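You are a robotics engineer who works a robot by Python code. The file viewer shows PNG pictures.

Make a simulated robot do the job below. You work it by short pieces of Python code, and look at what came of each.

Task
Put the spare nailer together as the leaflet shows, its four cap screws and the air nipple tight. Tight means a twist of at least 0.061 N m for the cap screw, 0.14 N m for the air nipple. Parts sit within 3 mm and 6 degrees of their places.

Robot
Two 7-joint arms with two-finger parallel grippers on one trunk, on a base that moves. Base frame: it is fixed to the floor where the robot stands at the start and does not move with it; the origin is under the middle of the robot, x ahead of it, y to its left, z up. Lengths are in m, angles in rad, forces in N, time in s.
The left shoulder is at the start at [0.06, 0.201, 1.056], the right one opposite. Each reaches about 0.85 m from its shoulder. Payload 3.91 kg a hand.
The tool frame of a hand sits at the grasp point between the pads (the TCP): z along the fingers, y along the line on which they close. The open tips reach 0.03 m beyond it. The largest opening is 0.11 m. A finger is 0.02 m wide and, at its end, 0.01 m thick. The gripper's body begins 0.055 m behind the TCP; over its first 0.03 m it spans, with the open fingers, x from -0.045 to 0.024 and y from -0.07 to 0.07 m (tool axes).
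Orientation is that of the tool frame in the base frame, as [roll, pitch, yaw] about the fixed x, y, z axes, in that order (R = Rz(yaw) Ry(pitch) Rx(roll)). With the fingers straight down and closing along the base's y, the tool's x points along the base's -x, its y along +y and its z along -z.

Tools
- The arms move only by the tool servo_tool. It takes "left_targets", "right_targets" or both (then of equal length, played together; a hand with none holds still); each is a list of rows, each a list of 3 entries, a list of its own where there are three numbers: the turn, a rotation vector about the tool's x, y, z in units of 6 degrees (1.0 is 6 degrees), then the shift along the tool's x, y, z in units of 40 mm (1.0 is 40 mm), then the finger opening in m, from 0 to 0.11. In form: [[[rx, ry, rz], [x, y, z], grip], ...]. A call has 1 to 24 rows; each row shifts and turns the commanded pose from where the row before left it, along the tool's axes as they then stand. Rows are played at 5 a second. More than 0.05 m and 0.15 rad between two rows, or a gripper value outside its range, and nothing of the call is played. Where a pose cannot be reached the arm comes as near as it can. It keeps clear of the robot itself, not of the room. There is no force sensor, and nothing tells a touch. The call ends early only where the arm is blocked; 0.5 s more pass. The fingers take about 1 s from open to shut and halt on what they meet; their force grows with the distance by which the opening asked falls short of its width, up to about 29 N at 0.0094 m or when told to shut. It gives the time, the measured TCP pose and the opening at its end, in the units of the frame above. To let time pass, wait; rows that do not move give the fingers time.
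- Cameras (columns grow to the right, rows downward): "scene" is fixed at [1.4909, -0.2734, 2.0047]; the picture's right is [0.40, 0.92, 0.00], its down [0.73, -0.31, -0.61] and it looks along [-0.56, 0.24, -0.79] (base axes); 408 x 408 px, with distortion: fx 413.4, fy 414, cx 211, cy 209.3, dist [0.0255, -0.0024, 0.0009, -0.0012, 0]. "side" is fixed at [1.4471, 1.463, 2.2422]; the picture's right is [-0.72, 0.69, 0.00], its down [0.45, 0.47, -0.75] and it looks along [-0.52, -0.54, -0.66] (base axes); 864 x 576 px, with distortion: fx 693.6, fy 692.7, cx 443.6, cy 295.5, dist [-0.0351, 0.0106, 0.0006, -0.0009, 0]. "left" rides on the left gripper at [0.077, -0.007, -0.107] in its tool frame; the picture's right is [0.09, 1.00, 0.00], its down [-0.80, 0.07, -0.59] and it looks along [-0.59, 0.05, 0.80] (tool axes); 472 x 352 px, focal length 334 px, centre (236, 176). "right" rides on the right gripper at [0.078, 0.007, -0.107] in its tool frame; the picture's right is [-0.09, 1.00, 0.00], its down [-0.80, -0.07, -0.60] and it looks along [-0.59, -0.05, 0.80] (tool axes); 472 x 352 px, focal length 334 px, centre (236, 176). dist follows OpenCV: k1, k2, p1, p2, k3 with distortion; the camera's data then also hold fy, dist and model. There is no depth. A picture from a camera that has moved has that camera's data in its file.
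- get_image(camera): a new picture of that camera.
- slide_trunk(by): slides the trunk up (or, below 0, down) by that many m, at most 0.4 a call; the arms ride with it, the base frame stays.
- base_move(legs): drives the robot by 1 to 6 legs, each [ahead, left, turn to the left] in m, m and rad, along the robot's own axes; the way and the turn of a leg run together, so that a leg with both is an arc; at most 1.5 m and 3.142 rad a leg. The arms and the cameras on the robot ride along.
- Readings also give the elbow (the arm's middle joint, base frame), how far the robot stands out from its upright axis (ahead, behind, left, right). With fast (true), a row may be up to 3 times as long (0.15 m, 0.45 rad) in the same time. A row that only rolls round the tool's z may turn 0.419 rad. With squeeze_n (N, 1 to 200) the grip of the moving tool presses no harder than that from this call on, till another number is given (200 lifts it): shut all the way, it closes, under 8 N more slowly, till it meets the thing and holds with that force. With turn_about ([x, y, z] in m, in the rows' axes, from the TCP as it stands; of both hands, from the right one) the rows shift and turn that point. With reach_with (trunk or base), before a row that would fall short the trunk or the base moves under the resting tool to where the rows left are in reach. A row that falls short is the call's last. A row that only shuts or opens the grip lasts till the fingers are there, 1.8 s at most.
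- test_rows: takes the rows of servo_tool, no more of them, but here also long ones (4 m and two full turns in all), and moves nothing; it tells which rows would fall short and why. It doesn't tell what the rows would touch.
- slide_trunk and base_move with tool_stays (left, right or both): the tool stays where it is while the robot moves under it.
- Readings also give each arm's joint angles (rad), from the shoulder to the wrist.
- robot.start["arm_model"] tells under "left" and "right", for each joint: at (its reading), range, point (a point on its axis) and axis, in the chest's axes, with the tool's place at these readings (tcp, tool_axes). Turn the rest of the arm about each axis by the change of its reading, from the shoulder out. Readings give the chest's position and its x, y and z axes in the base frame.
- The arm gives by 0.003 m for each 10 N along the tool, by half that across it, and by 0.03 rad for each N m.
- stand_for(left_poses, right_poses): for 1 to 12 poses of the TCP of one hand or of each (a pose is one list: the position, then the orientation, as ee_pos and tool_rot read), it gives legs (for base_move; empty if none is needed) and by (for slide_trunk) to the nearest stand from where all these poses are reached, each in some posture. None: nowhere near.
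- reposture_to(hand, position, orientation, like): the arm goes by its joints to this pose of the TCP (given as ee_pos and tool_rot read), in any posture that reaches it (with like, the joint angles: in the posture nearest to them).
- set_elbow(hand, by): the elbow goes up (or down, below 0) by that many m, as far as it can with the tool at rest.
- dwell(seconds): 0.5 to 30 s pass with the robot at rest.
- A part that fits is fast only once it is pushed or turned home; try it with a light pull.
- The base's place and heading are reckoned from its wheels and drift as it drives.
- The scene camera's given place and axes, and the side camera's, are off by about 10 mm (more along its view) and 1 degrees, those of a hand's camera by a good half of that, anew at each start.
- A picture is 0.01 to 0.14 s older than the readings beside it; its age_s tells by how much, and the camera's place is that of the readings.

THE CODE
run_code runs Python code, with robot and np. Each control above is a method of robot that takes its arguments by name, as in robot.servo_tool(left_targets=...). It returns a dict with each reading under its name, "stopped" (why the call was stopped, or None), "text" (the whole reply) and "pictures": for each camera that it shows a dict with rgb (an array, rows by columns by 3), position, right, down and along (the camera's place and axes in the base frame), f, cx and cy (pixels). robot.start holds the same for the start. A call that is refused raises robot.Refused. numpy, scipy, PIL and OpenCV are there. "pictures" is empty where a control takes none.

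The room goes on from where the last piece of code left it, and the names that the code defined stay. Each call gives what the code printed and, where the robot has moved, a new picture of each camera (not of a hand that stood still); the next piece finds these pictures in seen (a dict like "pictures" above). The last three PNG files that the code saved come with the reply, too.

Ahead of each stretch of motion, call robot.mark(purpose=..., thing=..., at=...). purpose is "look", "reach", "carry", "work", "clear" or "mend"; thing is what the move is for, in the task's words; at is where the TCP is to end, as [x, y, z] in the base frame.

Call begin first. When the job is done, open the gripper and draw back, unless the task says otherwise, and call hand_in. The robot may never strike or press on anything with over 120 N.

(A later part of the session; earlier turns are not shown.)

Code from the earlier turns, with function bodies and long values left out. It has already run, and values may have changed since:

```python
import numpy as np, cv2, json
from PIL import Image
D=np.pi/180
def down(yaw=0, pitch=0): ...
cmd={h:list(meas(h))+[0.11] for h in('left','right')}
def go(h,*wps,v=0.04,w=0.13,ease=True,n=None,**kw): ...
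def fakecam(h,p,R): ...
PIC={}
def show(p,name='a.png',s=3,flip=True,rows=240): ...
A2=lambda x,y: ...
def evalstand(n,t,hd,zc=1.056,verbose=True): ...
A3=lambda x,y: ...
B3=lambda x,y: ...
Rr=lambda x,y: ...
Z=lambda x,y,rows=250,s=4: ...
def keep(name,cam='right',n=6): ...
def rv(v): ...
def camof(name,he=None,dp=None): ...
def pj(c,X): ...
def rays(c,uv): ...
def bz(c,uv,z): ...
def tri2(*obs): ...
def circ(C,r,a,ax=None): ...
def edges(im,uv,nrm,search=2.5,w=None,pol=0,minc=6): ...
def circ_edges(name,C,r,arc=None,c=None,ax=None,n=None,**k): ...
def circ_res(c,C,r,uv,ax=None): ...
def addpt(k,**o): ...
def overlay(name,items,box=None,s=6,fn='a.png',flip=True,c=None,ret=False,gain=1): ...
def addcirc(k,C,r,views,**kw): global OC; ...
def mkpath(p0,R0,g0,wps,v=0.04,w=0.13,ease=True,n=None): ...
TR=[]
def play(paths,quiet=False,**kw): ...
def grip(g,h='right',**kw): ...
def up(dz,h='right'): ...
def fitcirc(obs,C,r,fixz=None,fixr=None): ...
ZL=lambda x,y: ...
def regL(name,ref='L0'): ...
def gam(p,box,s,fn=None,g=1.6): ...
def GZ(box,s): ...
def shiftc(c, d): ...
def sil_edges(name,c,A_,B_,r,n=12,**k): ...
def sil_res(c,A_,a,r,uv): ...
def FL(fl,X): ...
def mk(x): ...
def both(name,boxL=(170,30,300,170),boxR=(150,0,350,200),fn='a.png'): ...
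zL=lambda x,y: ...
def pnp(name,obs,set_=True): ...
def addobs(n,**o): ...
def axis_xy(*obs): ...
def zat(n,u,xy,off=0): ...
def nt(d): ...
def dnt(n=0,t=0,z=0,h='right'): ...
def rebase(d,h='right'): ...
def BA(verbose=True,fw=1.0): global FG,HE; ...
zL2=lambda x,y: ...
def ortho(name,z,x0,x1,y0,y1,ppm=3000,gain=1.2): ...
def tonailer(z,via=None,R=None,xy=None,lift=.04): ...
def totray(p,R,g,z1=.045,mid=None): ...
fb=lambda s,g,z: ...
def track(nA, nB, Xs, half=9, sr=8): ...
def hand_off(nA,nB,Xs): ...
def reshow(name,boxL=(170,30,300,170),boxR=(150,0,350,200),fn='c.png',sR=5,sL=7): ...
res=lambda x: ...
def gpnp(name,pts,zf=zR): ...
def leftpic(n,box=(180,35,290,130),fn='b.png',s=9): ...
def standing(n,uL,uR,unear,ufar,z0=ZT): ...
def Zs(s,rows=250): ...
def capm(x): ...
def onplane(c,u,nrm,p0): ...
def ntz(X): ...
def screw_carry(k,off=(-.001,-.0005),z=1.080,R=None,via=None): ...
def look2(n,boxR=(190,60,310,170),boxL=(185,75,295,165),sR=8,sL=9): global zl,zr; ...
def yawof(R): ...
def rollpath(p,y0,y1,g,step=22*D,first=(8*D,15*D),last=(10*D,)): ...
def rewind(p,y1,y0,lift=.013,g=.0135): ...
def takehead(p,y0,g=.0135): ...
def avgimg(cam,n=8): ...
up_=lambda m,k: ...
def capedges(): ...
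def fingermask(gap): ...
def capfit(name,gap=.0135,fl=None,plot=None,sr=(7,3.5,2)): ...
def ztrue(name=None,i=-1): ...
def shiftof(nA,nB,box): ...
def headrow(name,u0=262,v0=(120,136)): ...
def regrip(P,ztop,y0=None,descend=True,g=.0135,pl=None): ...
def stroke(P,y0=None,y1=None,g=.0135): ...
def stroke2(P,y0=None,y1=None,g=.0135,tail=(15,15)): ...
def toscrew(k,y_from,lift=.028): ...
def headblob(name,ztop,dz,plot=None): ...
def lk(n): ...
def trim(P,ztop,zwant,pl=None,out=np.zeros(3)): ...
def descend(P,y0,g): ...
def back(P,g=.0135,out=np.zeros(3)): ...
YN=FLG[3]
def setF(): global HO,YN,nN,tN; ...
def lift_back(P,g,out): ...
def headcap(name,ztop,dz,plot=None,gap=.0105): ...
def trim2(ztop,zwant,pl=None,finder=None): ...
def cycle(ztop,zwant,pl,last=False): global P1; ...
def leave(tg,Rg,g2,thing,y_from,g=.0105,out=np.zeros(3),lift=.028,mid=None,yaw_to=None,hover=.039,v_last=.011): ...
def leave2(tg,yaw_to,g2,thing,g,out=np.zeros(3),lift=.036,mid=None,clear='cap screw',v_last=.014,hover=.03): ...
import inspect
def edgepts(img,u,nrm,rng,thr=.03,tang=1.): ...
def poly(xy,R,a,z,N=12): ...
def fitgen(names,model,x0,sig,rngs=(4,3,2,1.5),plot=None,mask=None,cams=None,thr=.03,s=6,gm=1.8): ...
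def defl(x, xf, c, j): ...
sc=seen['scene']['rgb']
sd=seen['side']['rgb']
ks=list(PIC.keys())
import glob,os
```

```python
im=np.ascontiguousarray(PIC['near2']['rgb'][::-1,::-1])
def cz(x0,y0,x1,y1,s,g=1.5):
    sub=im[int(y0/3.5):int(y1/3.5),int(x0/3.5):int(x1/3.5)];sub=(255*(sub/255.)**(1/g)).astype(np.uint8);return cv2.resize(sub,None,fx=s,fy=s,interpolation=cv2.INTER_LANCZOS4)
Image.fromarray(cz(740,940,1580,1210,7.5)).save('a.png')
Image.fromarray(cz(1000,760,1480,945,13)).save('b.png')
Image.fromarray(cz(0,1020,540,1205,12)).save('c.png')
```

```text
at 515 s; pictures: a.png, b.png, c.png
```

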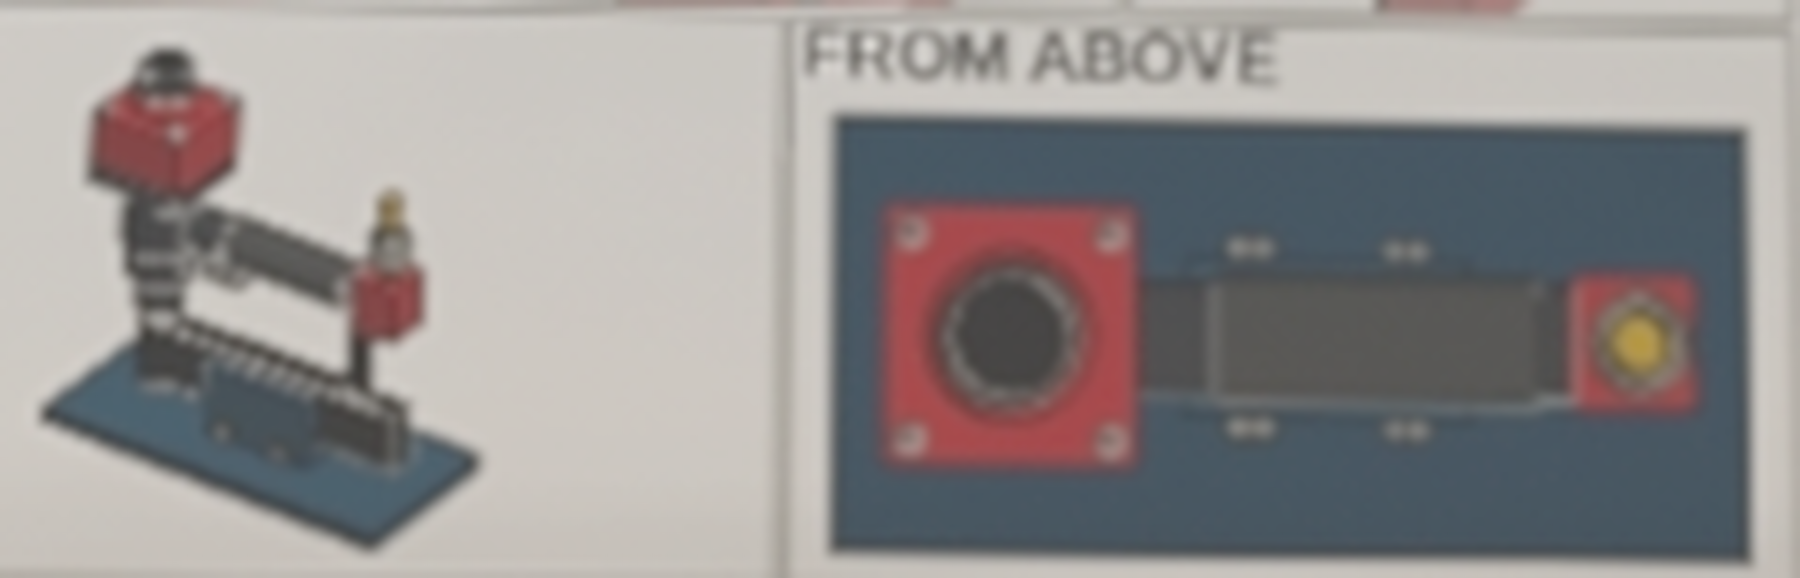

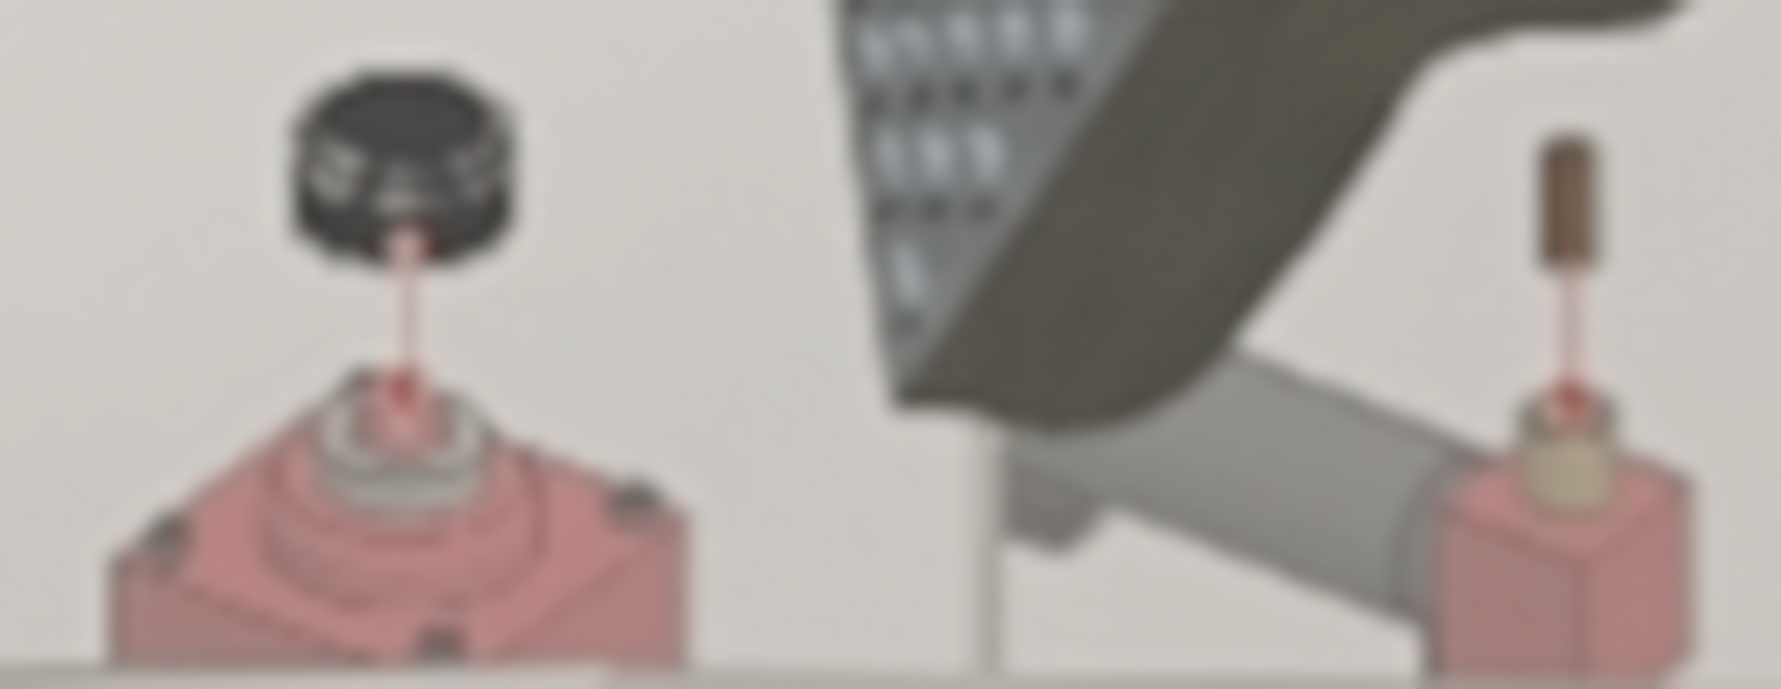

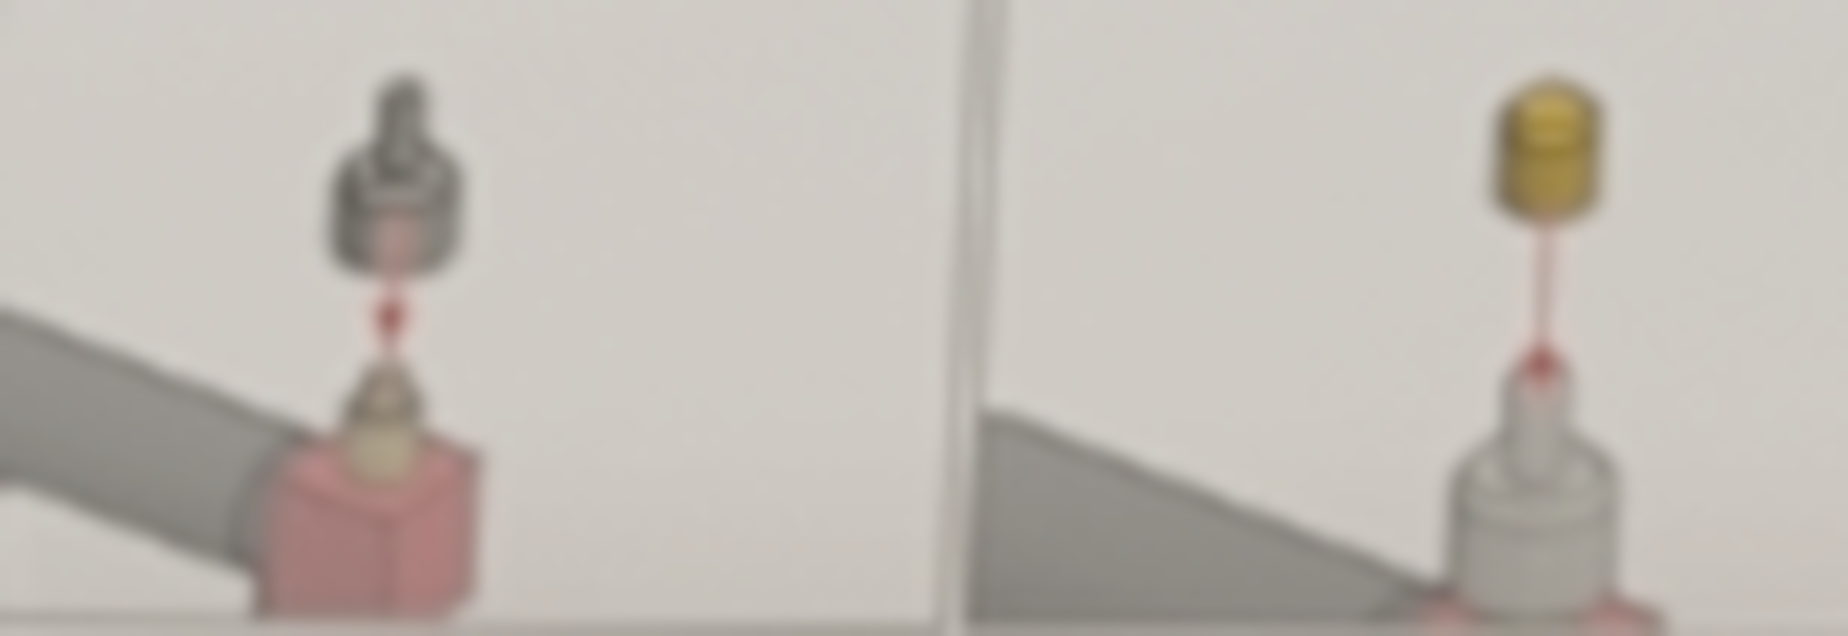

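```python
PSI_=yawof(cmd['right'][1])
YD=-20.9*D
r=leave2([0.8588,-0.1253,0.846],YD,.054,'deflector',.041,lift=.03,mid=[([0.68,0.05,1.06],.3),([0.795,-0.10,0.96],.85)],clear='muffler ring',hover=.035)
look2('D1',boxR=(180,50,320,190),sR=6)
print(ztrue())
x=fitgen(['D1'],defl,[.0171,.01965,24.1*D,.8076,.8042,.8588,-.1253],[.0002,.0002,.05,.001,.001,.003,.003],plot='b.png',rngs=(5,4,3,2,1.5));print(np.round(x,4),x[2]/D)
```

```text
right cmd [ 0.8588 -0.1253  0.846 ] err [0.5 0.3 0.4] [ 0.06 -0.09  0.07] fk [-0.6 -0.9  1.6] [ 0.1  -0.06 -0.17] gap 0.0543 q [ 0.8   0.63 -0.81  1.55  0.55  0.83  0.32] ch 1.0565 t 520.7 
left shift [-0.3661  0.1948] split 840
0.8467914284194182
n 171 inl 151
[ 0.0172  0.0199  0.409   0.8074  0.8043  0.859  -0.1253] 23.4335547028998
at 521 s; pictures: scene, right, side, a.png, b.png
```

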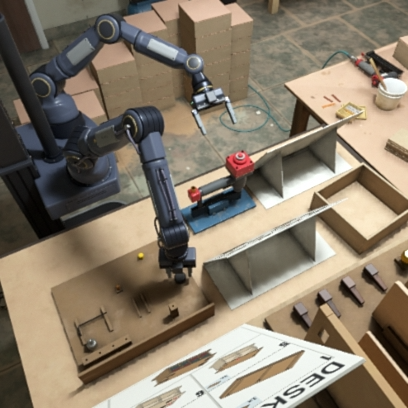

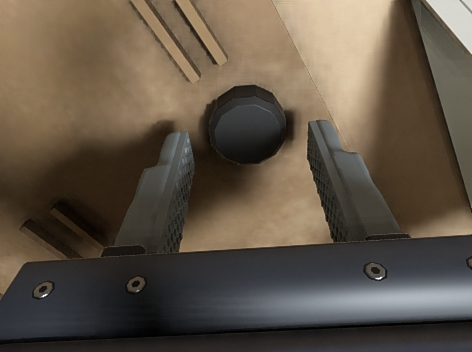

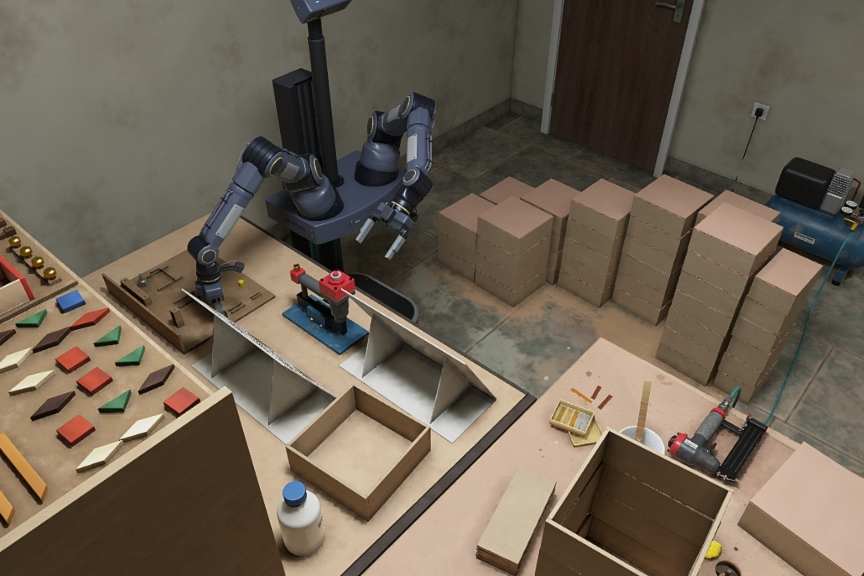

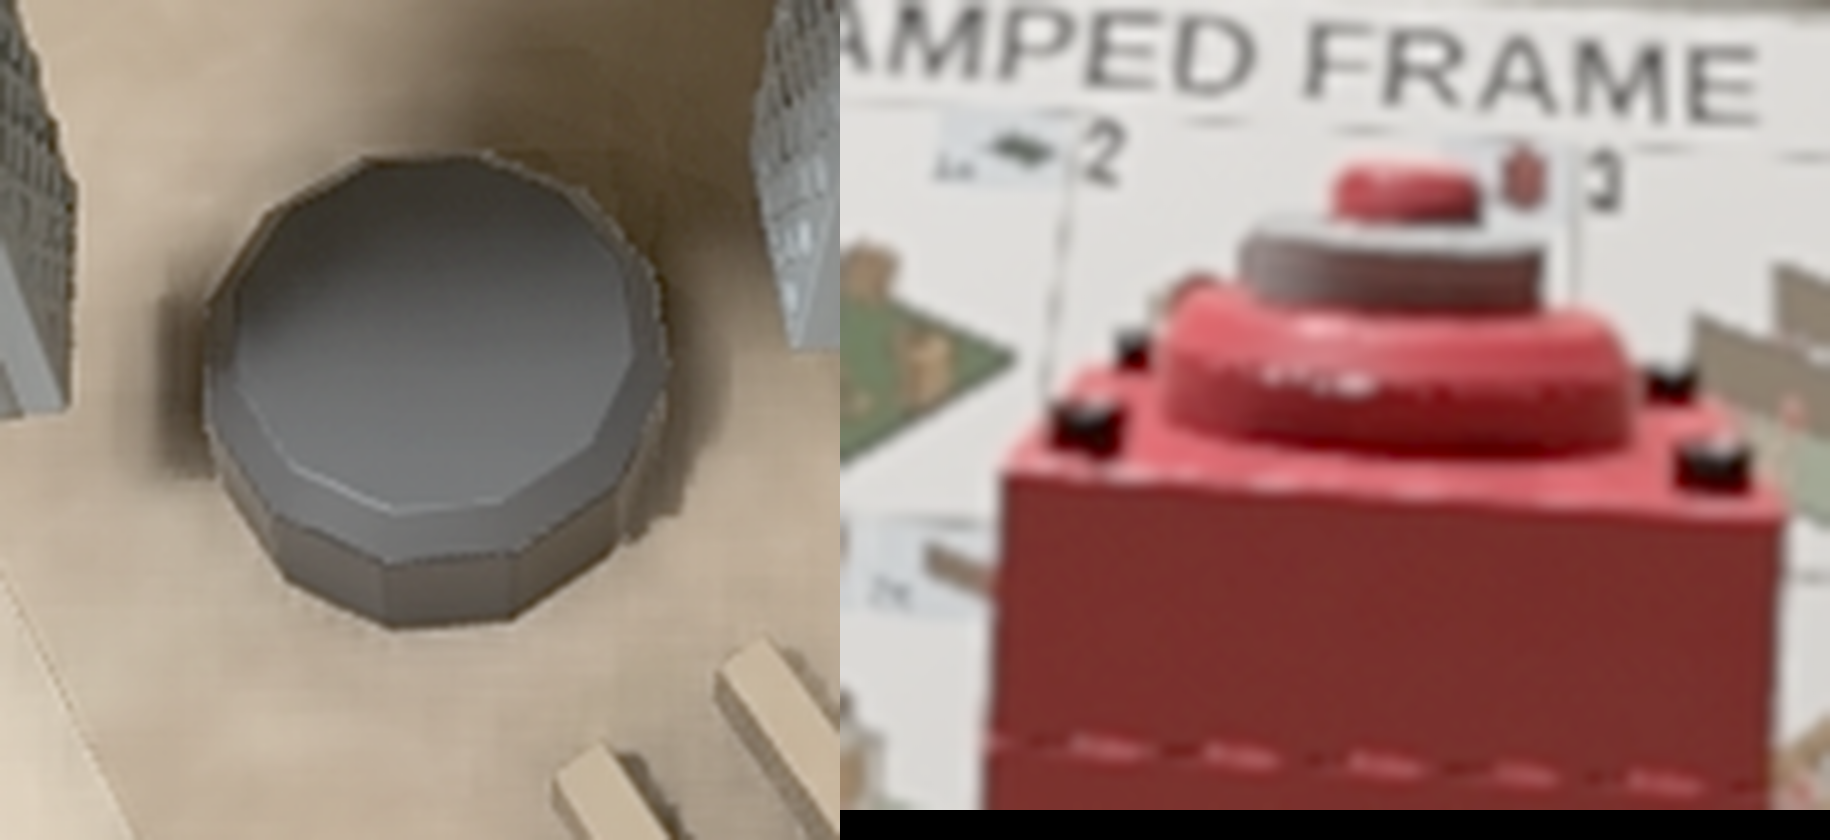

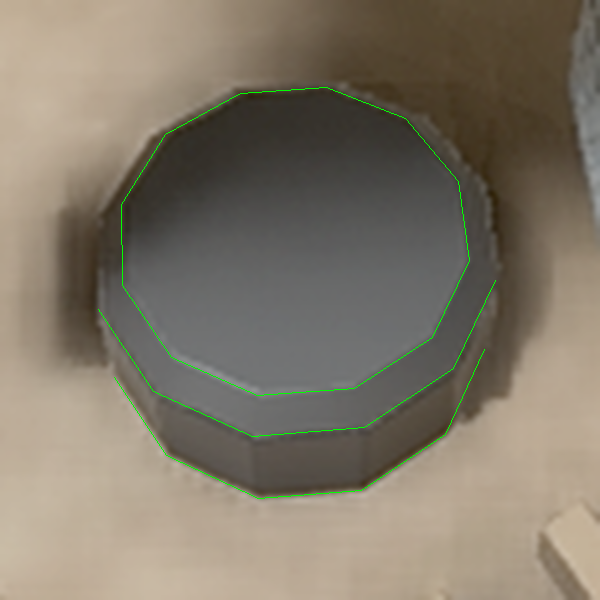

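```python
robot.mark(purpose='reach',thing='deflector',at=[0.8594,-0.1255,0.8212])
YD=-21.3*D
pa=mkpath(*cmd['right'],[([0.8594,-0.1255,0.8212],down(YD),.049)],.008,.13,True,None)
r=play({'right':pa+[(pa[-1][0],pa[-1][1],.049)]},quiet=True)
r=grip(0.,squeeze_n=200);print(ztrue());ZG=ztrue()
keep('D2',n=8)
x=fitgen(['D2'],defl,[.0171,.01975,23.5*D,.8075,.8042,.8594,-.1255],[.0002,.0002,.05,.001,.001,.003,.003],plot='b.png',rngs=(4,3,2,1.5),cams=[camof('D2',dp=np.r_[0,0,ZG-cmd['right'][0][2],0,0,0])]);print(np.round(x,4),x[2]/D)
XD2=x;print(cmd['right'][1].T@(np.r_[x[5:7],x[3]]-cmd['right'][0]-[0,0,ZG-cmd['right'][0][2]])*1e3)
```

```text
right cmd [ 0.8594 -0.1255  0.8212] err [ 0.8  0.9 -0.9] [-0.13 -0.07  0.12] fk [ 0.4 -0.1  1.9] [ 0.04 -0.04  0.05] gap 0.038 q [ 0.84  0.68 -0.77  1.54  0.58  0.79  0.3 ] ch 1.0565 t 523.4 
0.8214930939672864
n 193 inl 176
[ 0.017   0.0202  0.4008  0.8071  0.8044  0.8584 -0.1248] 22.965371084995134
[ 1.1421  0.3029 14.3908]
at 523 s; pictures: scene, right, side, b.png
```

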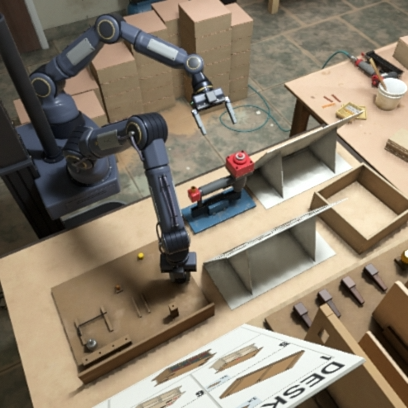

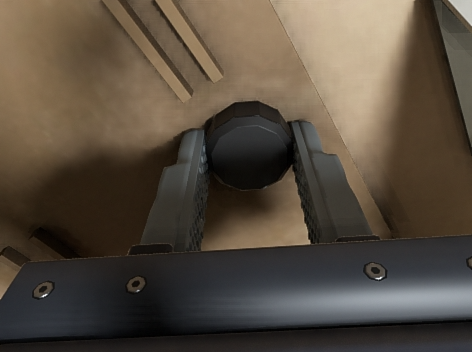

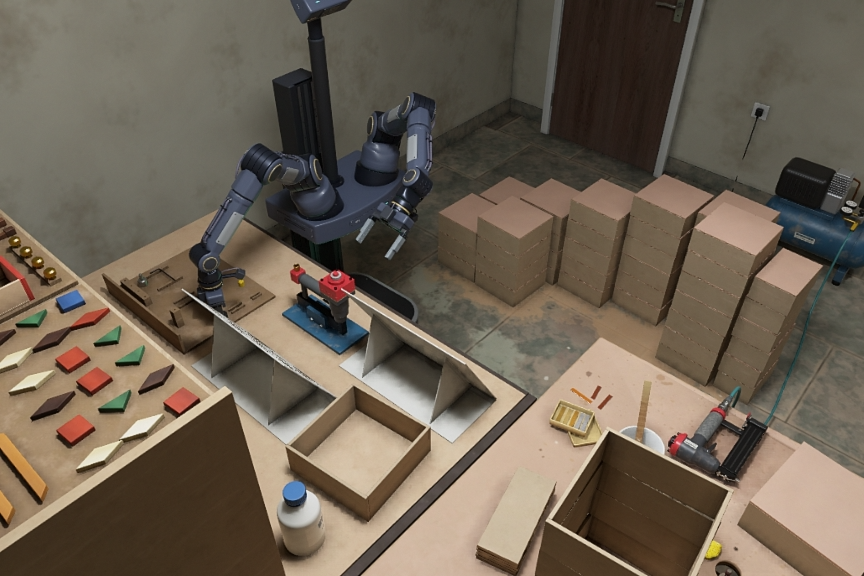

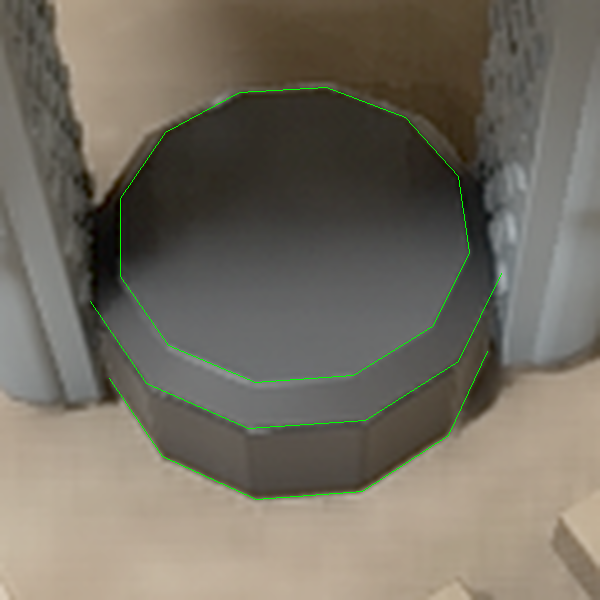

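```python
robot.mark(purpose='carry',thing='deflector',at=[0.6331,0.1872,1.049])
r=tonailer(1.0655,via=[([0.795,-0.10,0.965],down(-35*D))],R=down(YN-np.pi),xy=np.array([0.6331,0.1872]))
print(ztrue())
look2('H75',boxR=(180,50,320,190),sR=6);T,_,_=capfit('H75',.038,plot='b.png') if 'plot' in inspect.signature(capfit).parameters else capfit('H75',.038)
```

```text
right cmd [0.6331 0.1872 1.0655] err [ 0.6 -0.9  0.4] [ 0.15  0.22 -0.19] fk [ 0.4 -1.3  2.1] [ 0.25  0.16 -0.2 ] gap 0.038 q [-0.19  0.74 -1.23  1.09  0.46  1.46  2.35] ch 1.0552 t 527.5 
1.0659073902003693
left shift [-0.5659  0.436 ] split 840
H75 n 121 inl 90 TCP in nailer frame [  0.96  -0.89 102.22] yaw 96.29 tilt [-0.09  0.03]
at 528 s; pictures: scene, right, side, a.png, b.png
```

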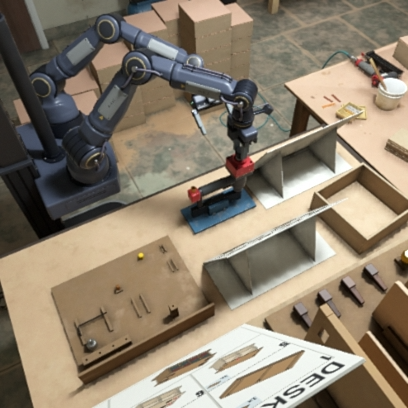

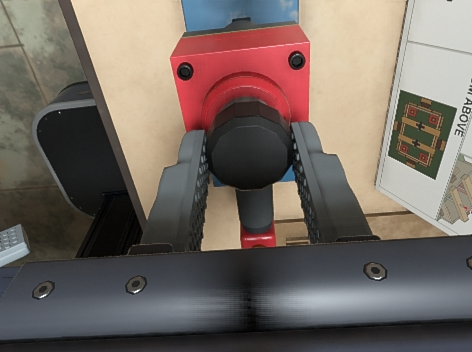

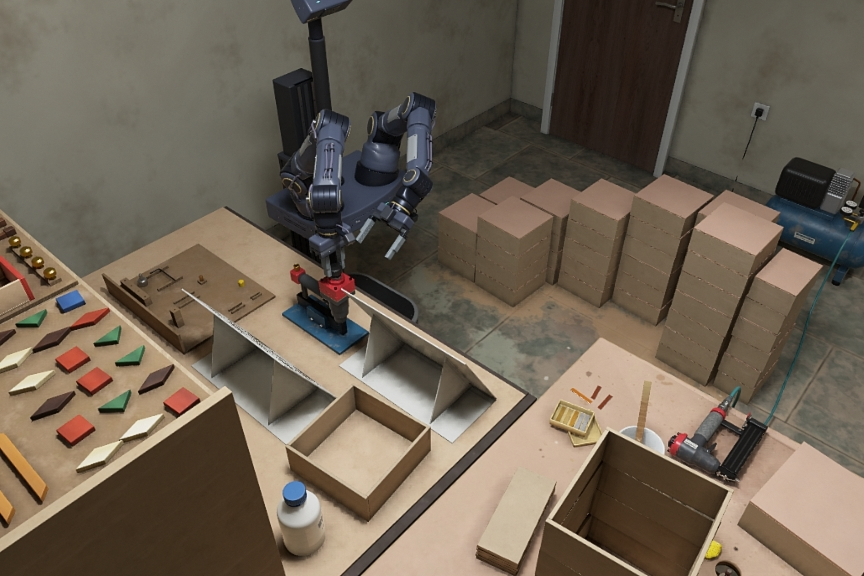

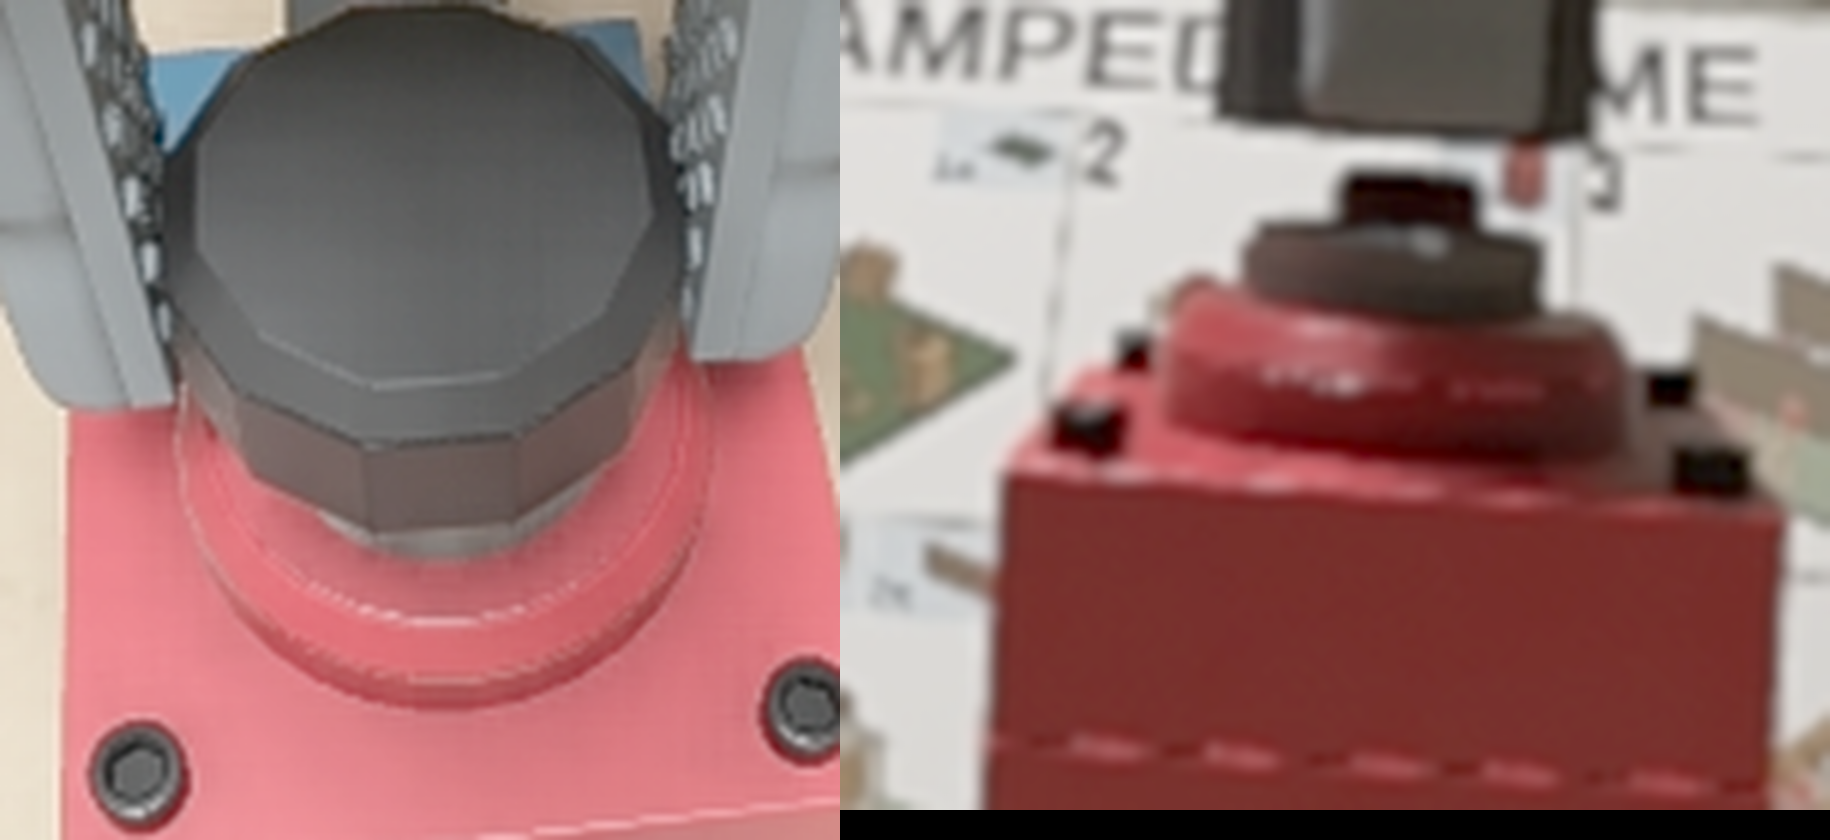

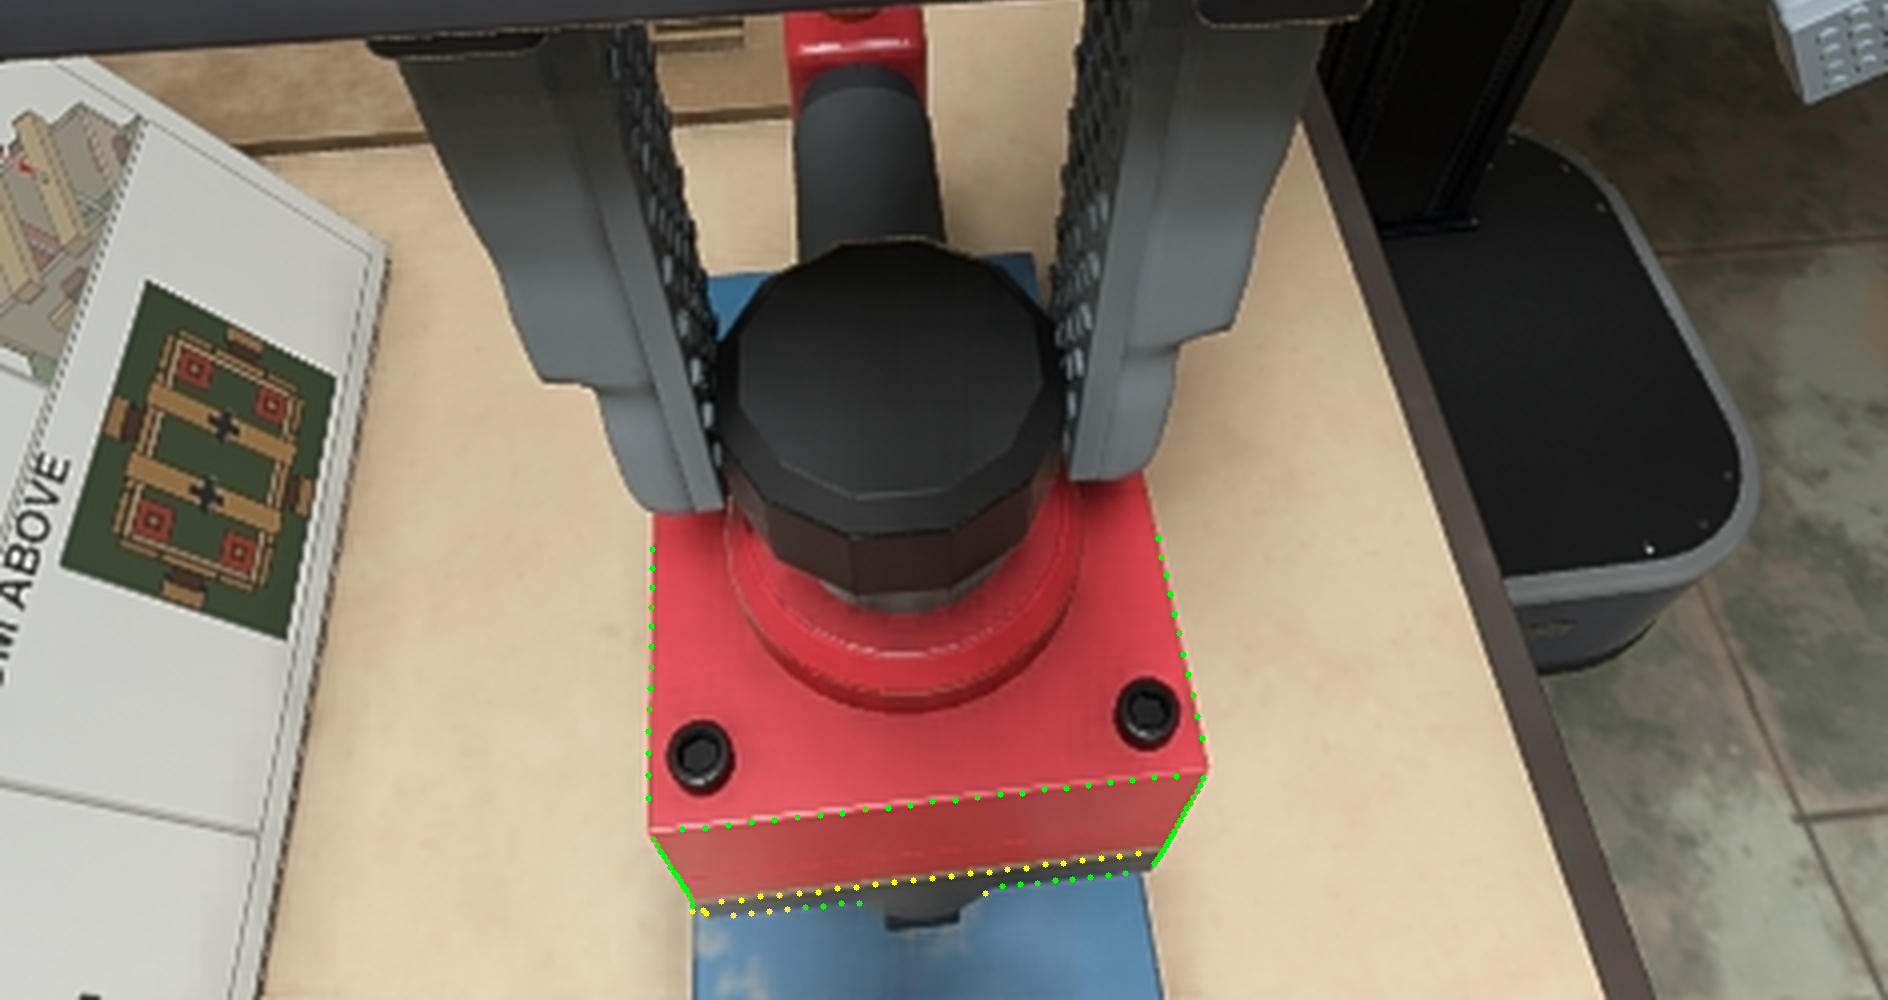

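```python
r=go('right',(dnt(-.85,-.2,-2.2),None),(dnt(-.85,-.2,-14.5),None),v=[.0025,.004])
print(ztrue())
look2('H76',boxR=(180,50,320,190),sR=6);T,_,_=capfit('H76',.038)
print(shiftof('H75','H76',(225,110,275,180)))
```

```text
right cmd [0.6323 0.1869 1.051 ] err [-0.3 -0.8  0. ] [ 0.28  0.12 -0.2 ] fk [ 0.2 -1.7  2.3] [ 0.37  0.11 -0.13] gap 0.038 q [-0.2   0.74 -1.23  1.13  0.47  1.42  2.34] ch 1.0552 t 529.2 
1.0513143271638439
left shift [-0.4172  0.4441] split 840
H76 n 117 inl 90 TCP in nailer frame [-0.34 -1.29 87.48] yaw 96.25 tilt [-0.12  0.1 ]
(array([ 0.06, -0.09]), 0.991)
at 529 s; pictures: scene, right, side, a.png
```

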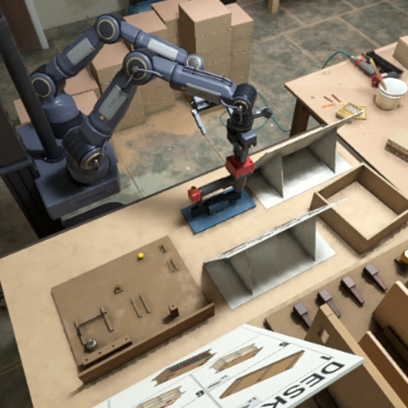

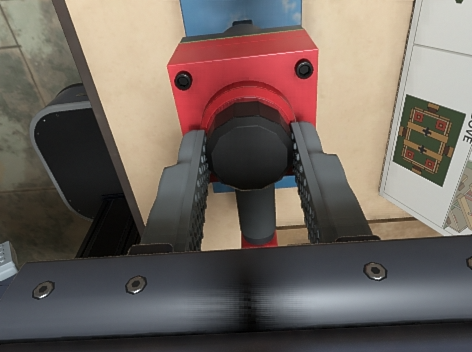

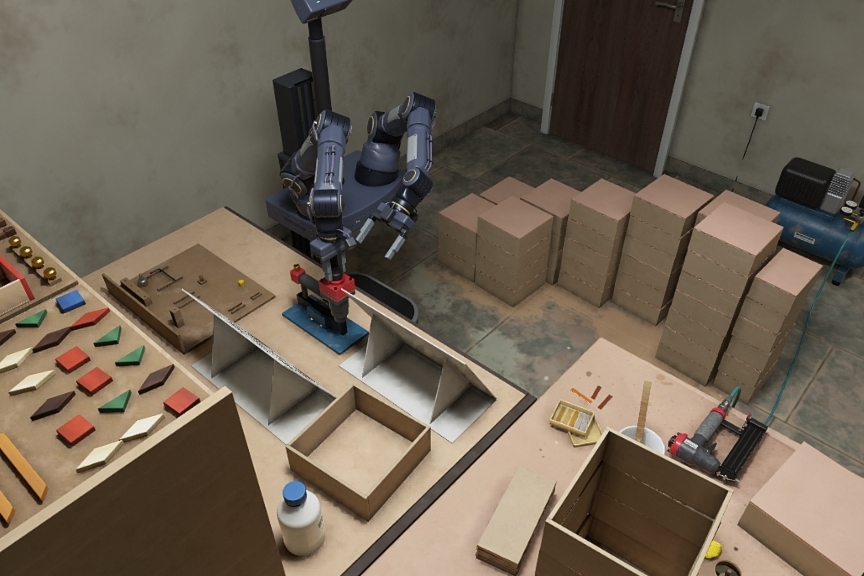

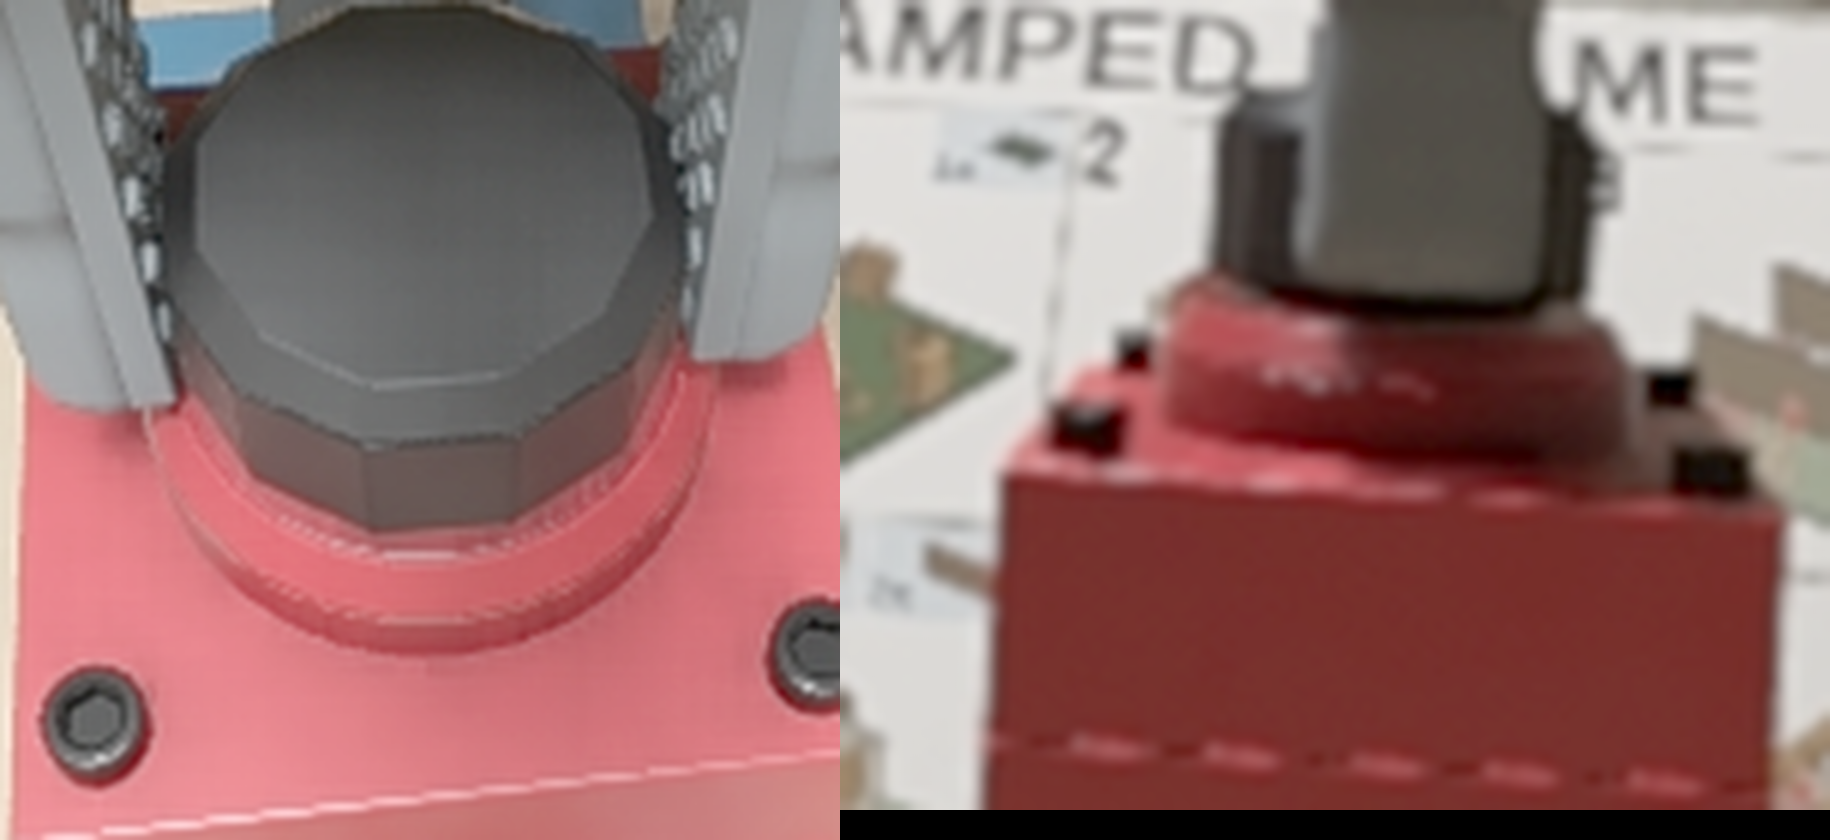

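```python
robot.mark(purpose='work',thing='deflector',at=list(dnt(0,0,-7.5)))
r=go('right',(dnt(0,0,-7.5),None),v=.002)
print(ztrue())
look2('H77',boxR=(180,50,320,190),sR=6);T,_,_=capfit('H77',.038)
print(shiftof('H75','H77',(225,110,275,180)))
```

```text
right cmd [0.6323 0.1869 1.0435] err [-0.4 -0.2  4.7] [ 0.28  0.12 -0.2 ] fk [ 0.5 -1.6  6.6] [ 0.2   0.22 -0.11] gap 0.038 q [-0.19  0.75 -1.22  1.13  0.47  1.41  2.34] ch 1.0566 t 530.2 
1.049019673439519
left shift [0.0041 0.1198] split 840
H77 n 117 inl 90 TCP in nailer frame [-0.37 -1.68 85.58] yaw 96.24 tilt [-0.16  0.12]
(array([ 0.01, -0.08]), 0.988)
at 530 s; pictures: scene, side, a.png
```

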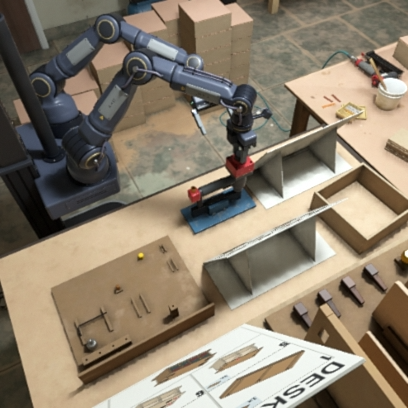

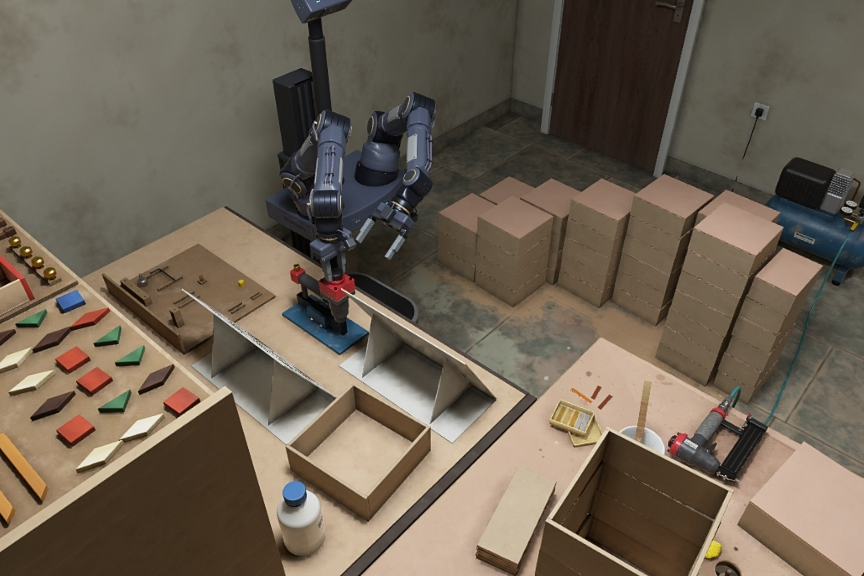

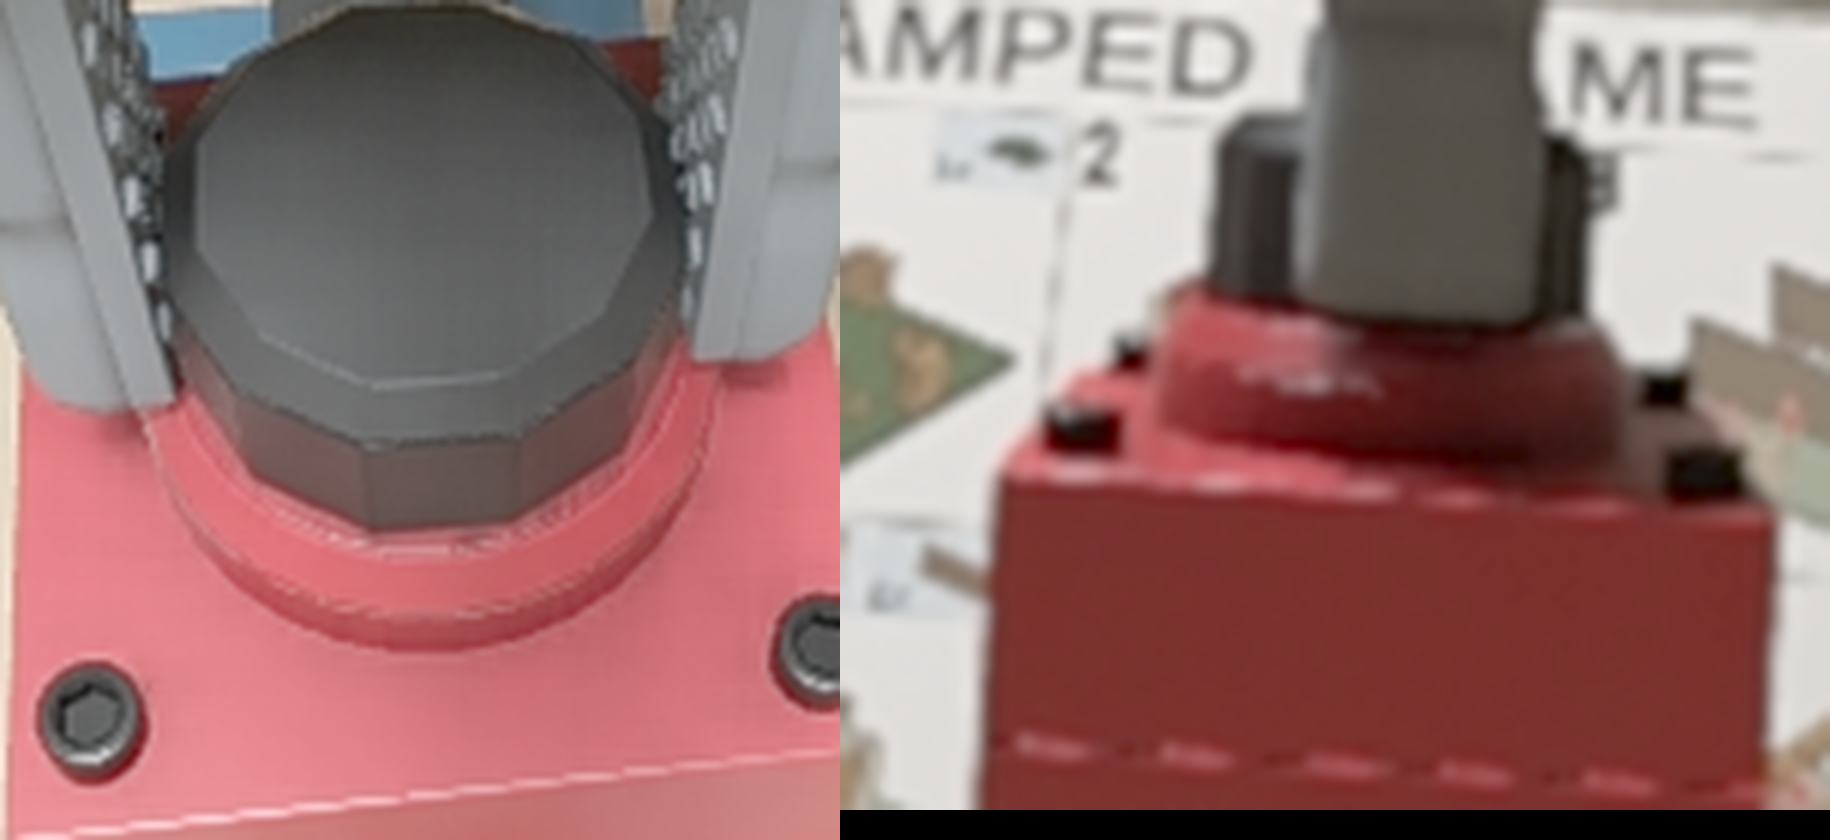

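```python
robot.mark(purpose='work',thing='deflector',at=list(dnt(0,0,7.0)))
r=go('right',(dnt(0,0,7.0),None),v=.0025)
print(ztrue())
look2('H78',boxR=(180,50,320,190),sR=6);T,_,_=capfit('H78',.038)
print(shiftof('H75','H78',(225,110,275,180)))
```

```text
right cmd [0.6323 0.1869 1.0505] err [-0.4 -0.1 -2.3] [ 0.15  0.22 -0.19] fk [ 0.6 -2.7  0.5] [ 0.08  0.11 -0.2 ] gap 0.038 q [-0.2   0.75 -1.23  1.13  0.46  1.42  2.34] ch 1.0556 t 531.2 
1.0489393410989603
left shift [-0.4029  0.309 ] split 840
H78 n 117 inl 90 TCP in nailer frame [-0.37 -1.61 85.63] yaw 96.22 tilt [-0.06  0.13]
(array([ 0.08, -0.07]), 0.988)
at 531 s; pictures: scene, side, a.png
```

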